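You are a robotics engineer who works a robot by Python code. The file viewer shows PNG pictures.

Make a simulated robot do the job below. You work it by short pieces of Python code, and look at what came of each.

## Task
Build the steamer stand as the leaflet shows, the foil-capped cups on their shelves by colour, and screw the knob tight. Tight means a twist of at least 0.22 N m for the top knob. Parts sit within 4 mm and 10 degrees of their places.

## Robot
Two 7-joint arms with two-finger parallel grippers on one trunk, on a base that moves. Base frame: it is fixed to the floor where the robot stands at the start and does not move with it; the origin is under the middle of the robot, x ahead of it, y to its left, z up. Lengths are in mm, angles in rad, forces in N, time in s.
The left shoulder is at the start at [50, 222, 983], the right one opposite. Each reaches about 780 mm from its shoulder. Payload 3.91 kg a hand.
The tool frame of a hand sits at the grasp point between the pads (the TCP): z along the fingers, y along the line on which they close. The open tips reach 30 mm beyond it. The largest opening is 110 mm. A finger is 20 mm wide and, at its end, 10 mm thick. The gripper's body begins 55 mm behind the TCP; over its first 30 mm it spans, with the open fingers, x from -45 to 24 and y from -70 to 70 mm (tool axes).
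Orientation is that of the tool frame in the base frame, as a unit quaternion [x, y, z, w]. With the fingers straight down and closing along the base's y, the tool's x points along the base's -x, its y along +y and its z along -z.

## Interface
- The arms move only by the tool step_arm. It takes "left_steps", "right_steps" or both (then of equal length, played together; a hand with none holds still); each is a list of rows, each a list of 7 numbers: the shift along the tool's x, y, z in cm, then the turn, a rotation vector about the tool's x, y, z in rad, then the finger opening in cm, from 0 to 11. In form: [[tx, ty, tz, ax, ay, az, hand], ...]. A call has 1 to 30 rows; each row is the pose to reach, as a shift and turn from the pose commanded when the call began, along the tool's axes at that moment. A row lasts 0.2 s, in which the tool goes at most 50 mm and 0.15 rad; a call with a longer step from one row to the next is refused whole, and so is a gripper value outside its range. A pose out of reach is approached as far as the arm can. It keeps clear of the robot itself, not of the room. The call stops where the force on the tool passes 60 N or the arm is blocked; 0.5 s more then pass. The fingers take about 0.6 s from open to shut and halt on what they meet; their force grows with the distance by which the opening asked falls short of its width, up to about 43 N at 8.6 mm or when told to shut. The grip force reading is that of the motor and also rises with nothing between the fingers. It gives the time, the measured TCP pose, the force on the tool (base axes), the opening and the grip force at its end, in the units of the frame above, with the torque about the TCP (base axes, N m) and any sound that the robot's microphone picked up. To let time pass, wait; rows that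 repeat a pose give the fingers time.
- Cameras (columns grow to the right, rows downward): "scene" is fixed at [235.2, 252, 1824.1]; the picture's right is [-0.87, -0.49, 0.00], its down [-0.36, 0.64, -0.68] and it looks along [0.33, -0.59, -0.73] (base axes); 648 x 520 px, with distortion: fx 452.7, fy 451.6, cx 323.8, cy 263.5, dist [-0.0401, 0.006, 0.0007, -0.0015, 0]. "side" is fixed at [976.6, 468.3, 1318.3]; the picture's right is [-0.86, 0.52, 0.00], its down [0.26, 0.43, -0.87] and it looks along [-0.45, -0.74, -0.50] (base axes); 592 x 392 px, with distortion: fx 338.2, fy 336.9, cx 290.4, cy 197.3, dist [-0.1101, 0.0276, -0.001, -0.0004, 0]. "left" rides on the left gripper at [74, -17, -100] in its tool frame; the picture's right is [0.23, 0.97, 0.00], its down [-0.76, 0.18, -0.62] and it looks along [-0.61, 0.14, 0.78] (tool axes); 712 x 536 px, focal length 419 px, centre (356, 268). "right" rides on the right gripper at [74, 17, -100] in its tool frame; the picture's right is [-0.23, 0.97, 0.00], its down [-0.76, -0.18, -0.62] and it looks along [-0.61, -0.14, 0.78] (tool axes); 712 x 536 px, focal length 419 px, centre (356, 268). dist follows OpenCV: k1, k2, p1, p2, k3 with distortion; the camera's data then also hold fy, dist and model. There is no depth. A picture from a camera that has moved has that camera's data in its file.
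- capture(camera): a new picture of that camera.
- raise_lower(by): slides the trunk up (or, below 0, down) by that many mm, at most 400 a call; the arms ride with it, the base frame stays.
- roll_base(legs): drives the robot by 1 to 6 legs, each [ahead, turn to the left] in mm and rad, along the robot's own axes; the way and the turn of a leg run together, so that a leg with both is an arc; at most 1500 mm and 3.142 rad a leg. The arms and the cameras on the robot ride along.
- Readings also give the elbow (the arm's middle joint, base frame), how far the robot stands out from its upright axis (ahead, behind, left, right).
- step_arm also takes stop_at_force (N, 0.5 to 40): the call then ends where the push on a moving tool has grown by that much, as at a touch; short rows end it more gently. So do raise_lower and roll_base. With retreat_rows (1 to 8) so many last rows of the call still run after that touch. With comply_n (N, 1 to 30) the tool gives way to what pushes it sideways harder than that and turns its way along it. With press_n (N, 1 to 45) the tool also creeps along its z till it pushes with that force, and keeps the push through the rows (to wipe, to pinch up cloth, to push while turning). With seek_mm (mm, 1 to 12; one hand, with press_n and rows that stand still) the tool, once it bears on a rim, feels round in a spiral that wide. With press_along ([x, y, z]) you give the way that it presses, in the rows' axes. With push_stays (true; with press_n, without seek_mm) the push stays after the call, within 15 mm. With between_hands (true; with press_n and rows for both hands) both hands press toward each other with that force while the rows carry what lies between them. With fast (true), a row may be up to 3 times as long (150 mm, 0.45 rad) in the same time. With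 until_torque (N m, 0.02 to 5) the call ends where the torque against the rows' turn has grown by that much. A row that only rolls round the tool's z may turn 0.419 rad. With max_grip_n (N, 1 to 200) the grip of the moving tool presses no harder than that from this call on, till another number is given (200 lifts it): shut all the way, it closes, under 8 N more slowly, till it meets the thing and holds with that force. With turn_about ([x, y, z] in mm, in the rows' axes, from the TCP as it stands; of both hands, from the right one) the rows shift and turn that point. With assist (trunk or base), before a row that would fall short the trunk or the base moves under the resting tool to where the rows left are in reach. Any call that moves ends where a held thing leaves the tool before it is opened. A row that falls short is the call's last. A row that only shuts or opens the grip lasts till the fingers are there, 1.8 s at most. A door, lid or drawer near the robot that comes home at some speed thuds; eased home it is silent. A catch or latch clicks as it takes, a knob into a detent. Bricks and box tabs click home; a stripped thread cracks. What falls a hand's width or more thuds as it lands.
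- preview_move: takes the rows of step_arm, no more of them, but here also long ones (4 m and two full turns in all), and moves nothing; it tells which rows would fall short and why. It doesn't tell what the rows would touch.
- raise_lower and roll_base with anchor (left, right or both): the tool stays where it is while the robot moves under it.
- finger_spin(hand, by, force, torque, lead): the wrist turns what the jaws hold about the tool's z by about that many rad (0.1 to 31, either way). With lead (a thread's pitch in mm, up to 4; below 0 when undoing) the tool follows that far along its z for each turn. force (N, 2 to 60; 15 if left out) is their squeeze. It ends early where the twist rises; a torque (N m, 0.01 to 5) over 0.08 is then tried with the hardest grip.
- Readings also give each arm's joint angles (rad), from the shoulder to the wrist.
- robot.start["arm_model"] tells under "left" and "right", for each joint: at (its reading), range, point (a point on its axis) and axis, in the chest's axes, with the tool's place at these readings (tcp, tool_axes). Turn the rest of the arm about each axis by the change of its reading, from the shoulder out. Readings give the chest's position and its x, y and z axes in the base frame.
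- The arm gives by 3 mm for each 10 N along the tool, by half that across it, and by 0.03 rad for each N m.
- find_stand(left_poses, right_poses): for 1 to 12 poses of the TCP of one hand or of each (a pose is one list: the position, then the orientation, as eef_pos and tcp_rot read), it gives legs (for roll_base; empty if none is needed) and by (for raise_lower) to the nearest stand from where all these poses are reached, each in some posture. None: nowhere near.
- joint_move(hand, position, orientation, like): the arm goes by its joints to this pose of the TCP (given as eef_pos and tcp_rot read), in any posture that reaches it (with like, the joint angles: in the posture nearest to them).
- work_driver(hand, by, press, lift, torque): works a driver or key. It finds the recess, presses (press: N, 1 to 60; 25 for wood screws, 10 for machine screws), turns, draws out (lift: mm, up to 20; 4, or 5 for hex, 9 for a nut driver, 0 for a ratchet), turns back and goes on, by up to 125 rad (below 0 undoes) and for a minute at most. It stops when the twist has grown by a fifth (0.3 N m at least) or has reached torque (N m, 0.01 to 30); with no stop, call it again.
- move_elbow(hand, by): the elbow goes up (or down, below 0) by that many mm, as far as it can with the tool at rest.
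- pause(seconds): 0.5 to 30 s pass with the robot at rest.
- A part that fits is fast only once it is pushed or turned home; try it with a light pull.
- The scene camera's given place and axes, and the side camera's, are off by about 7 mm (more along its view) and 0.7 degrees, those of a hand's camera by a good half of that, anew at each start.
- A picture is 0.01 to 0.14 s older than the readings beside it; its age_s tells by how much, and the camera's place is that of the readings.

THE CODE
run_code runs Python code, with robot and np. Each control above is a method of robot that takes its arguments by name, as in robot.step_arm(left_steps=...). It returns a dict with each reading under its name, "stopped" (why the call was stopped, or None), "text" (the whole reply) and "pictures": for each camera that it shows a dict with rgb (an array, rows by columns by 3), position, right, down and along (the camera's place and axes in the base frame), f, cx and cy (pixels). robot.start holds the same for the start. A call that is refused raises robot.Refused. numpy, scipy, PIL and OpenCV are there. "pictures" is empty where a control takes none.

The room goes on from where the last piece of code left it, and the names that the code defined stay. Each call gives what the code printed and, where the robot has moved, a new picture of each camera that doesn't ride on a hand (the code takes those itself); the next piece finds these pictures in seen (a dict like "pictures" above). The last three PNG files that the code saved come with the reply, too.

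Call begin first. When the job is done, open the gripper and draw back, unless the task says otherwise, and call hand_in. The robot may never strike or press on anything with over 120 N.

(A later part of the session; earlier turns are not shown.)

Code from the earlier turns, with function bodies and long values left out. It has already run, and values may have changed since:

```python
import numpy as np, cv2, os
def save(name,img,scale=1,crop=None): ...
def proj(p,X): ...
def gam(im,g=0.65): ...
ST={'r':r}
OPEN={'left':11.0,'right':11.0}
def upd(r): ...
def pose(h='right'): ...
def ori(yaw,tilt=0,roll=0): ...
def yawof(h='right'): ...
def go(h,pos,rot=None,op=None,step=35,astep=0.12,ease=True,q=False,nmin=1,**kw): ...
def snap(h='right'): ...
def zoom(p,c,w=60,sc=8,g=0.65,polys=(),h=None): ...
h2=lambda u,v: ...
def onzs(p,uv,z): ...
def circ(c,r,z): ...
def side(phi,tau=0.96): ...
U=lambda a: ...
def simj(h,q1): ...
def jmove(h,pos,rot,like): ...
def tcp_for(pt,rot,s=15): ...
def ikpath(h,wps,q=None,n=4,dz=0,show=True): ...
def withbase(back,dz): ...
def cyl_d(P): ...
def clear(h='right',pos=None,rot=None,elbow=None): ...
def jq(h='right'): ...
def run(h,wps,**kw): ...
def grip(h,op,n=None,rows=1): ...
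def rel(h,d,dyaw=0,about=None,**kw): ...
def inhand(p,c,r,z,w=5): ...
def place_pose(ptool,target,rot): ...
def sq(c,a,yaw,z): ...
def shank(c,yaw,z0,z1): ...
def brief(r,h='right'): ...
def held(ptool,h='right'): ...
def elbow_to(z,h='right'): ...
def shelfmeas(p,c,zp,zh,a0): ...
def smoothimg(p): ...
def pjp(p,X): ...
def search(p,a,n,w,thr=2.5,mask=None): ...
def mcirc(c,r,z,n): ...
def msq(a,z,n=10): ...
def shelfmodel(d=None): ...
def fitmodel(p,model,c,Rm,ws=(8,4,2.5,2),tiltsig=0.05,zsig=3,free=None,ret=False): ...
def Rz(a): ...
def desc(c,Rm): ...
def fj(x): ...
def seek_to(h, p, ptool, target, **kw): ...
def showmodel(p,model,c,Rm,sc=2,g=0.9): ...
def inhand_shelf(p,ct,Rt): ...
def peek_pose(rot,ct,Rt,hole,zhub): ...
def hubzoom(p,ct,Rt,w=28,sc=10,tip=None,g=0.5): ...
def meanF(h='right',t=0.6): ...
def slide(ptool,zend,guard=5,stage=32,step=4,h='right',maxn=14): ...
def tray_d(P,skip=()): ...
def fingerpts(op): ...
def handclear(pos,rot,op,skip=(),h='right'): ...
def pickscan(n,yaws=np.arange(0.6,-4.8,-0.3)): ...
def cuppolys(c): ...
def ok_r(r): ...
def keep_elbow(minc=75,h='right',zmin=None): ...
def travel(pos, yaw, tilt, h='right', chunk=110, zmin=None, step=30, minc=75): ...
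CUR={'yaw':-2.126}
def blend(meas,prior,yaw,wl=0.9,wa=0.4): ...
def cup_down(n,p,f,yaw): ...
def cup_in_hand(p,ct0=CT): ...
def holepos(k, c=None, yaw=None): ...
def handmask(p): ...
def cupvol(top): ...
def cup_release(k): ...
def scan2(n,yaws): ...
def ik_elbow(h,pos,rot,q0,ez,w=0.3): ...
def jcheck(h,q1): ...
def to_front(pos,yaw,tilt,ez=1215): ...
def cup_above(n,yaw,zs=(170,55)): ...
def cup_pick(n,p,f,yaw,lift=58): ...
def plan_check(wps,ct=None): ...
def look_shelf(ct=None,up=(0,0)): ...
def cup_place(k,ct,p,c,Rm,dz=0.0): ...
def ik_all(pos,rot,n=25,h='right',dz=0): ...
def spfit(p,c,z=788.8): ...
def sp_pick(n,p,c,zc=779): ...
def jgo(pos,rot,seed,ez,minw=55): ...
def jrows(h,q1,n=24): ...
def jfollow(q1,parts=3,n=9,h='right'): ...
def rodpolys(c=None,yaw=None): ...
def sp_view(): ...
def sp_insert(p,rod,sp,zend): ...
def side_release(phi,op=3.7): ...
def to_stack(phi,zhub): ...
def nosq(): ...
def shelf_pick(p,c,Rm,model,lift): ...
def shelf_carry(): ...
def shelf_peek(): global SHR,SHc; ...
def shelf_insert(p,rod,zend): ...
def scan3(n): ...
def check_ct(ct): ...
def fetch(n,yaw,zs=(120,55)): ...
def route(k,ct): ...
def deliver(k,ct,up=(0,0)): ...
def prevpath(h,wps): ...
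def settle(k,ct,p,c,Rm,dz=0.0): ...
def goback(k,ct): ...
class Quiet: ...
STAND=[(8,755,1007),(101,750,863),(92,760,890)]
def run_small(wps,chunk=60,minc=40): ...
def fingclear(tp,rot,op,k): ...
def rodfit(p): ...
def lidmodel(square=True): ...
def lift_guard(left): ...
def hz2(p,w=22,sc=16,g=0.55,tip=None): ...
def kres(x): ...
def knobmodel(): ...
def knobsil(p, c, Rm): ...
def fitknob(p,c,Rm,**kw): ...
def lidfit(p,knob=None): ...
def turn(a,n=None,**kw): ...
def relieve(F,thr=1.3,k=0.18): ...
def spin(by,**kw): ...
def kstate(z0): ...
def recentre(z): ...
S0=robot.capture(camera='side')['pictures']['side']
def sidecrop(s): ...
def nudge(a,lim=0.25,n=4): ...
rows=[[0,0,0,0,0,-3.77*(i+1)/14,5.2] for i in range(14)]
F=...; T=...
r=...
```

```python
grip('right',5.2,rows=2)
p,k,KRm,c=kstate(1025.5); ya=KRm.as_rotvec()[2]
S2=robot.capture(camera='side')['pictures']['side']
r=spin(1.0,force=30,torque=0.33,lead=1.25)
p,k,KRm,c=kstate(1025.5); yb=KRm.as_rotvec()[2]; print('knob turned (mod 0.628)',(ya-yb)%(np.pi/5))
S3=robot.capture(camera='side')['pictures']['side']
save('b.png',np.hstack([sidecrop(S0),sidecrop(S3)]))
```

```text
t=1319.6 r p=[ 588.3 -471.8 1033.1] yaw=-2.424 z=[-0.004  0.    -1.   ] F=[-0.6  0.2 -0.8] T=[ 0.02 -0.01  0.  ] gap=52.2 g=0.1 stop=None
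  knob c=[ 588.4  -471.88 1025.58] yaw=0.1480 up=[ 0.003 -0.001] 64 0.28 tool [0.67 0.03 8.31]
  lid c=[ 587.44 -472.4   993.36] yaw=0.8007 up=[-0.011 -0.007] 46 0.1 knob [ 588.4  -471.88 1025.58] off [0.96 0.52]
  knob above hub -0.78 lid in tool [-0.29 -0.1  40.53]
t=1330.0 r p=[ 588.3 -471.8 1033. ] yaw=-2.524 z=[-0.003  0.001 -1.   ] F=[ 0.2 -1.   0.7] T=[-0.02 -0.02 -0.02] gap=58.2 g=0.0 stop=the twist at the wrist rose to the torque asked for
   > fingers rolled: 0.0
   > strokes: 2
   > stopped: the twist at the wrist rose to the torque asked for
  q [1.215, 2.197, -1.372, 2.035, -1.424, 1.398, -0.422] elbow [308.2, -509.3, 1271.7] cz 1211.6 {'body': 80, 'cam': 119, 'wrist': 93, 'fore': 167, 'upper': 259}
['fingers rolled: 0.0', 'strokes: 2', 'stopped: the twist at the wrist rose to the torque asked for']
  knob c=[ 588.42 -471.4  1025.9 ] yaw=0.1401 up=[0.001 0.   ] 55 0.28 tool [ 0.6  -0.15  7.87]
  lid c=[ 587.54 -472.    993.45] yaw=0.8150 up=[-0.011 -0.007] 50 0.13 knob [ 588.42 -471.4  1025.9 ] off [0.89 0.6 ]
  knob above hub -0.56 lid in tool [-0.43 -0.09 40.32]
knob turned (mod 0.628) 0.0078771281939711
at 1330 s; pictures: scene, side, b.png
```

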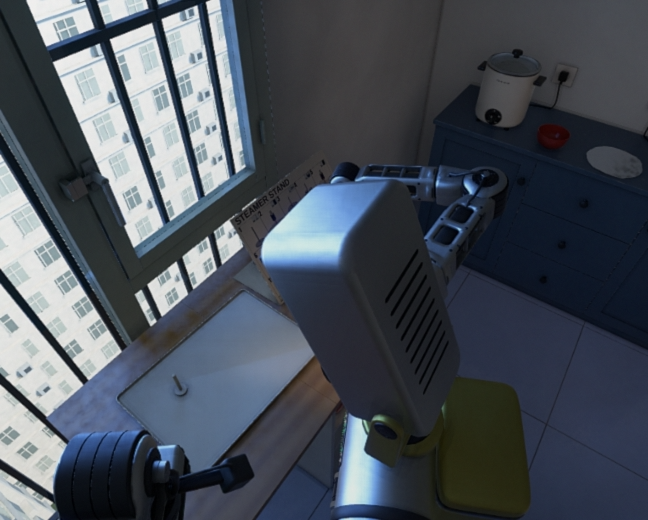

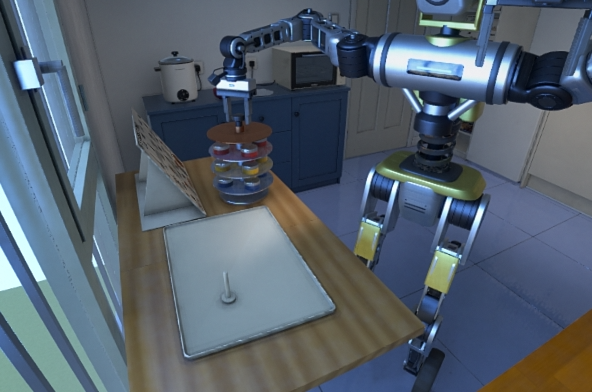

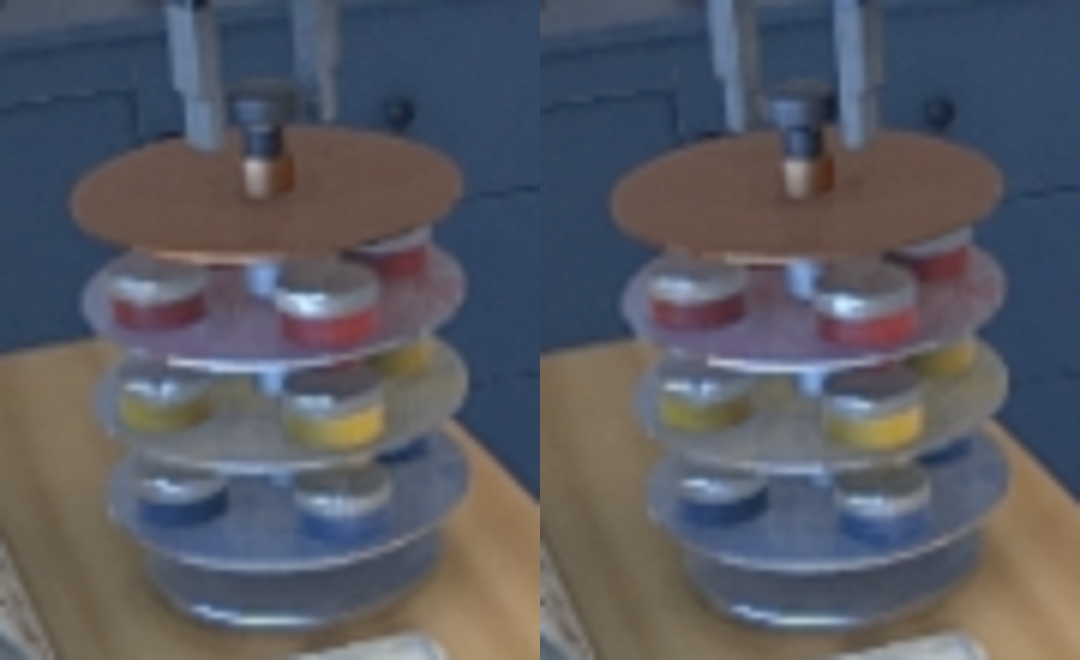

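```python
r=rel('right',[0,0,35],step=6,ease=False,stop_at_force=4,q=True); assert ok_r(r)
STAND[:]=[(21,755,1029),(101,750,977)]
OPEN['right']=9.0; CUR['yaw']=yawof('right')
with Quiet():
    travel([588,-472,1110],-2.9,0,step=15)
    elbow_to(1250)
wp=[([590,-570,1100],ori(-3.8,0.15)),([585,-660,1070],ori(-4.6,0.3)),([585,-665,1000],ori(-4.6,0.35))]
prevpath('right',wp)
for P,rot in wp: print(handclear(np.array(P,float),rot,90))
```

```text
min clearance 133
t=1334.0 r p=[ 589.3 -474.8 1107.8] yaw=-2.895 z=[ 0.002  0.    -1.   ] F=[-0.4  0.5 -0.6] T=[0.   0.   0.01] gap=90.2 g=0.1 stop=None
  q [1.377, 2.168, -1.182, 1.977, -1.377, 1.733, -0.047] elbow [307.8, -512.0, 1248.6] cz 1211.2 {'body': 133, 'cam': 163, 'wrist': 146, 'fore': 213, 'upper': 249}
5 every row is in reach
((554.3, 'peg'), 580.8, 252, 53)
((638.6, 'peg'), 661.4, 215, 97)
((623.5, 'peg'), 641.0, 179, 73)
at 1334 s; pictures: scene, side
```

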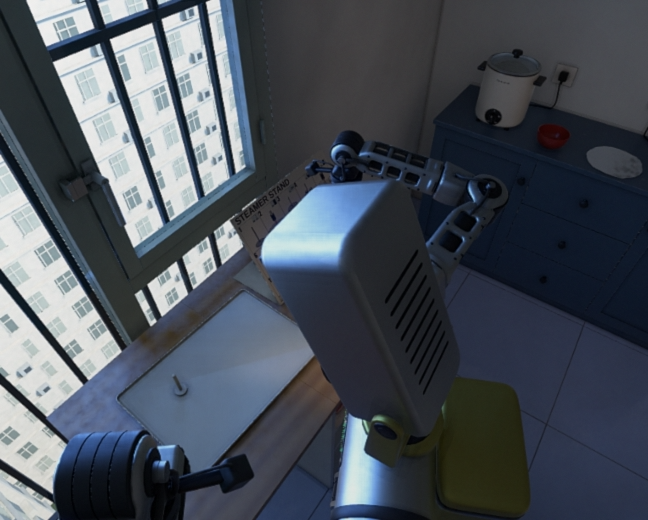

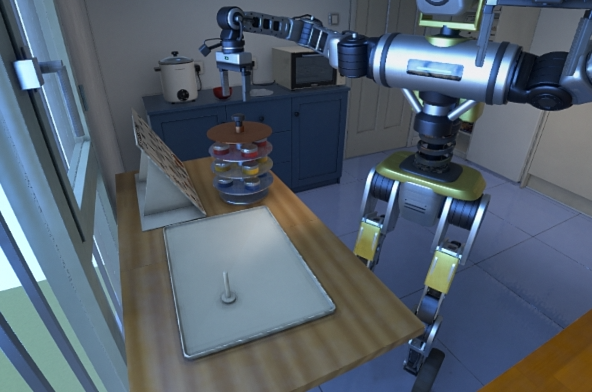

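```python
OPEN['right']=11.0
with Quiet():
    travel([590,-570,1105],-3.8,0.15,step=20)
    travel([585,-665,1070],-4.6,0.3,step=20)
    travel([585,-670,985],-4.6,0.42,step=15)
F1=snap(); jq()
C0=np.array([587.5,-471.8]); pol=[]
for hub,yw in ((822.5,0.835),(879.5,0.81),(936.5,0.82)):
    pol.append((circ(C0,101,hub-17.7),(255,0,0)))
    for kk in range(4): pol.append((circ(C0+65.35*U(yw+np.pi/4+kk*np.pi/2)[:2],25.4,hub-17.7+26),(0,255,0)))
pol.append((circ(C0,101,993-17.7),(255,0,0)))
cc=proj(F1,np.r_[C0,900])[0]
save('a.png',gam(F1['rgb'],0.7),2)
save('b.png',zoom(F1,cc,200,3,g=0.7,polys=pol))
```

```text
min clearance 108
t=1341.4 r p=[ 583.7 -668.9  986.2] yaw=1.680 z=[-0.041  0.4   -0.916] F=[ 0.2 -0.2  0. ] T=[ 0.03 -0.01  0.01] gap=110.2 g=0.0 stop=None
  q [1.161, 1.716, -1.791, 0.504, -0.777, 1.695, 0.51] elbow [438.9, -509.1, 1214.9] cz 1209.7 {'body': 108, 'cam': 193, 'wrist': 135, 'fore': 164, 'upper': 170}
  q [1.161, 1.716, -1.791, 0.504, -0.777, 1.695, 0.51] elbow [438.9, -509.1, 1214.9] cz 1209.7 {'body': 108, 'cam': 193, 'wrist': 135, 'fore': 164, 'upper': 170}
at 1341 s; pictures: scene, side, a.png, b.png
```

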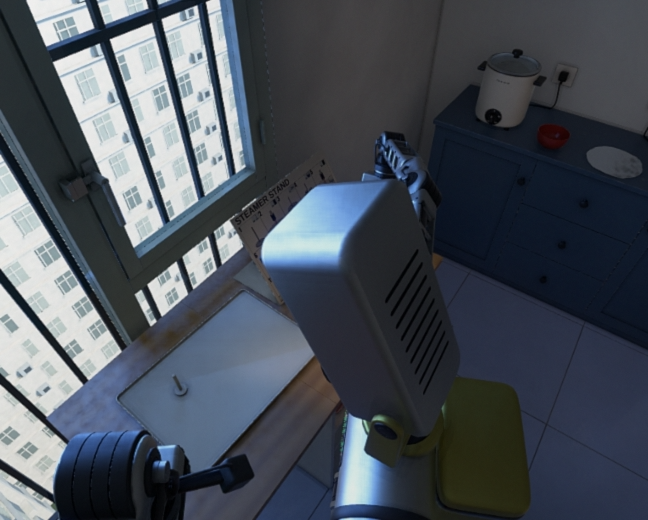

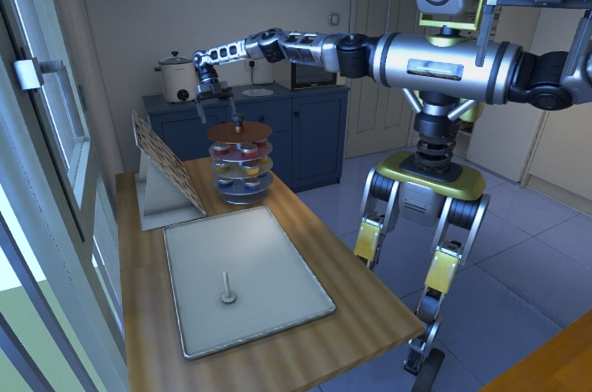

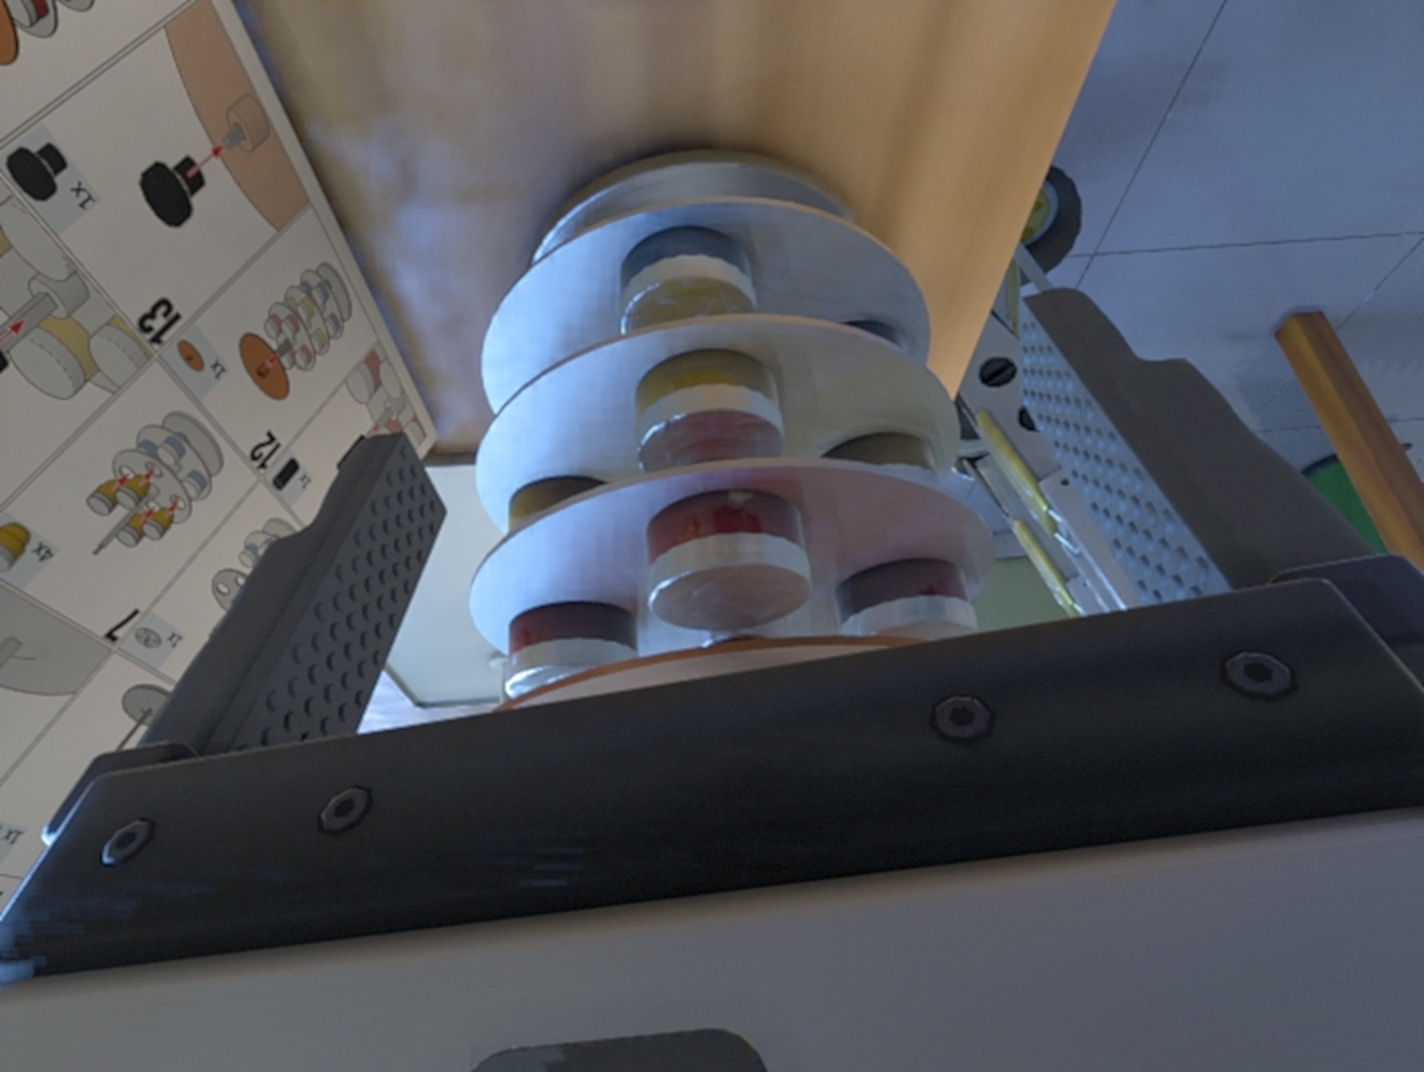

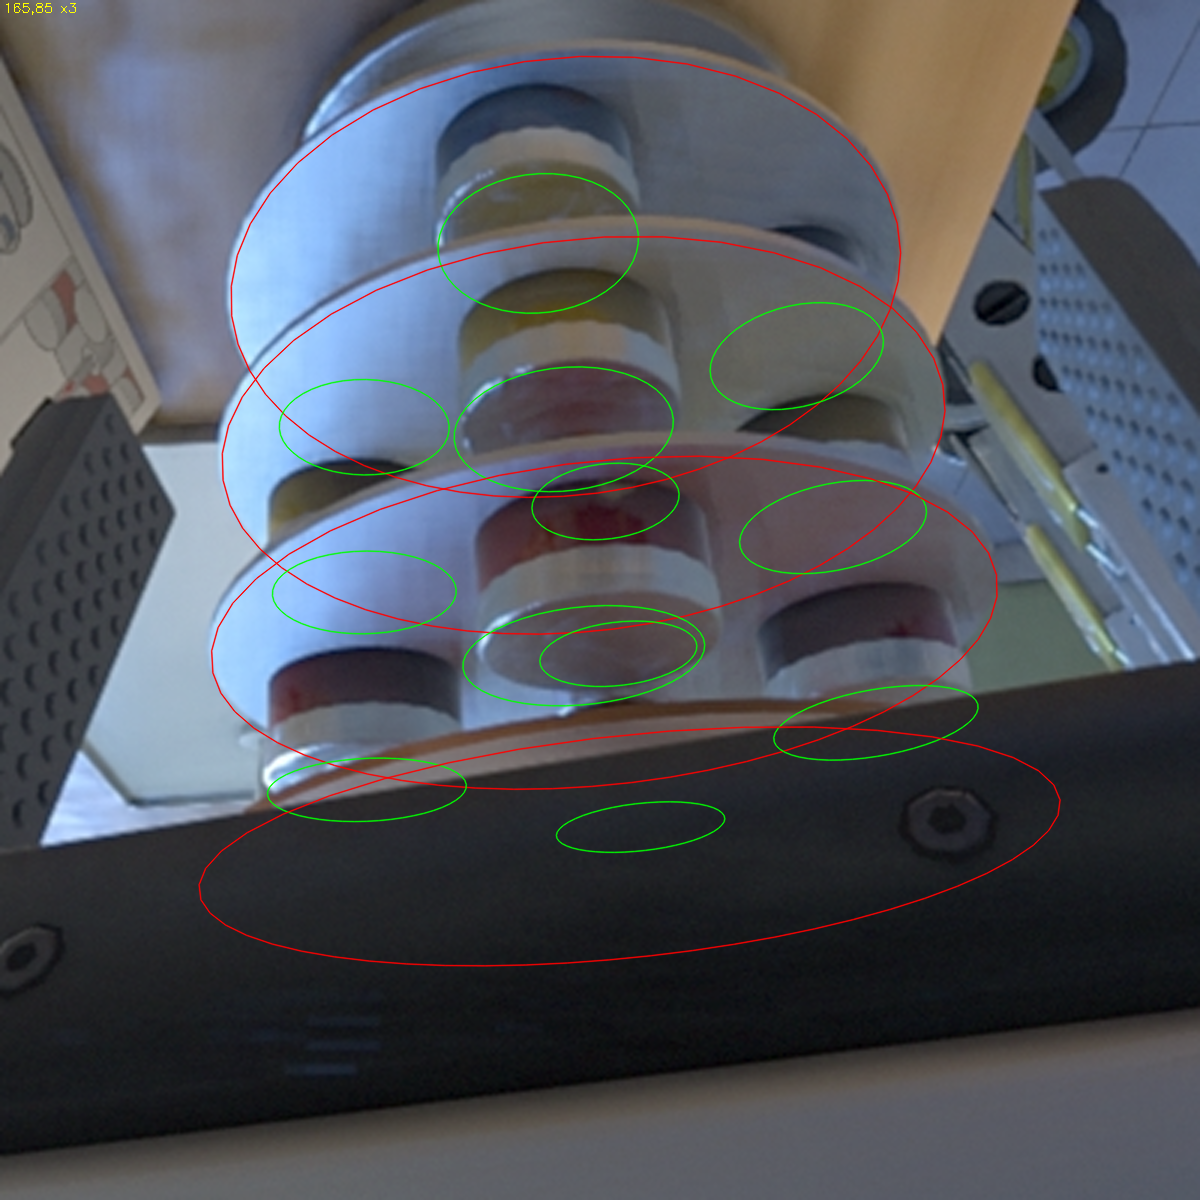

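```python
with Quiet():
    travel([585,-665,1110],-4.5,0.2,step=20)
    travel([595,-540,1160],-3.6,0,step=22)
    travel([620,-380,1160],-2.8,0,step=22)
    travel([640,-200,1140],-2.3,0,step=22)
r=upd(robot.pause(seconds=3)); brief(r,'right'); jq()
S4=robot.capture(camera='side')['pictures']['side']
save('b.png',np.hstack([sidecrop(S3),sidecrop(S4)]))
```

```text
min clearance 185
t=1354.5 r p=[ 640.1 -200.4 1140.9] yaw=-2.303 z=[ 0.005 -0.002 -1.   ] F=[0.2 0.7 0.3] T=[ 0.01  0.01 -0.04] gap=110.2 g=0.0 stop=None
  q [-0.166, 2.096, 0.389, 2.18, -1.044, 1.426, 0.229] elbow [486.9, -444.0, 1362.9] cz 1210.1 {'body': 242, 'cam': 328, 'wrist': 281, 'fore': 289, 'upper': 264}
t=1357.5 r p=[ 640.1 -200.3 1140.8] yaw=-2.303 z=[ 0.007 -0.001 -1.   ] F=[-0.1  0.   0.1] T=[-0.02  0.03  0.01] gap=110.2 g=0.1 stop=None
  q [-0.166, 2.096, 0.389, 2.18, -1.044, 1.426, 0.23] elbow [486.9, -444.0, 1362.9] cz 1210.1 {'body': 242, 'cam': 328, 'wrist': 281, 'fore': 289, 'upper': 264}
at 1357 s; pictures: scene, side, b.png
```

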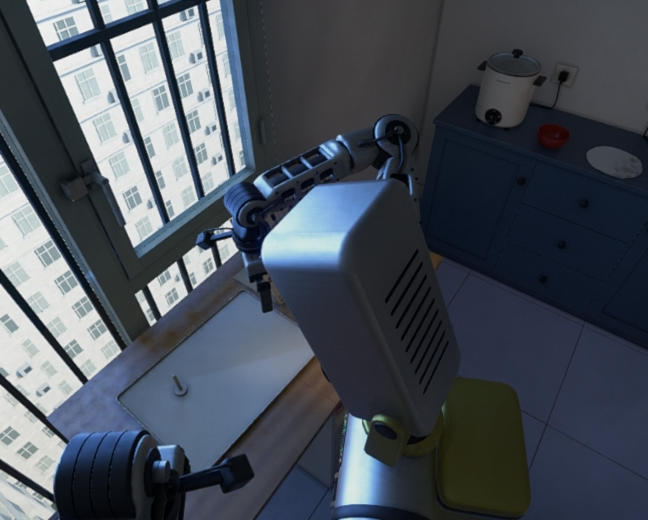

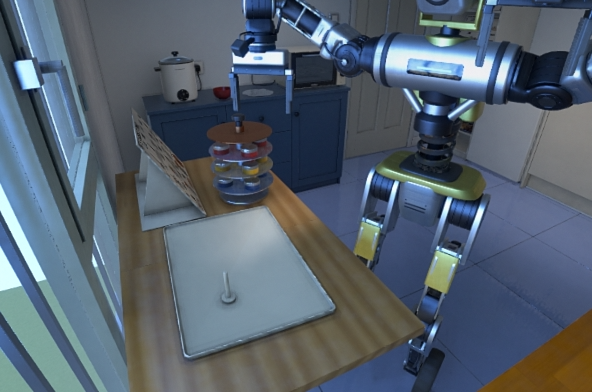

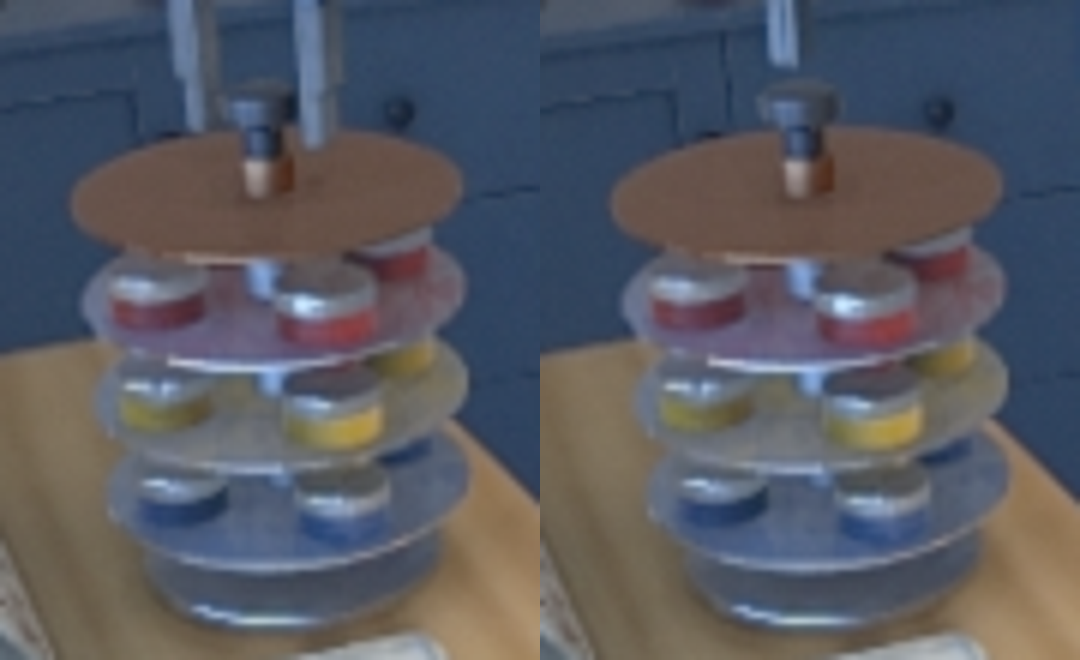

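Request:
hand_in()

```text
Handed in.
```

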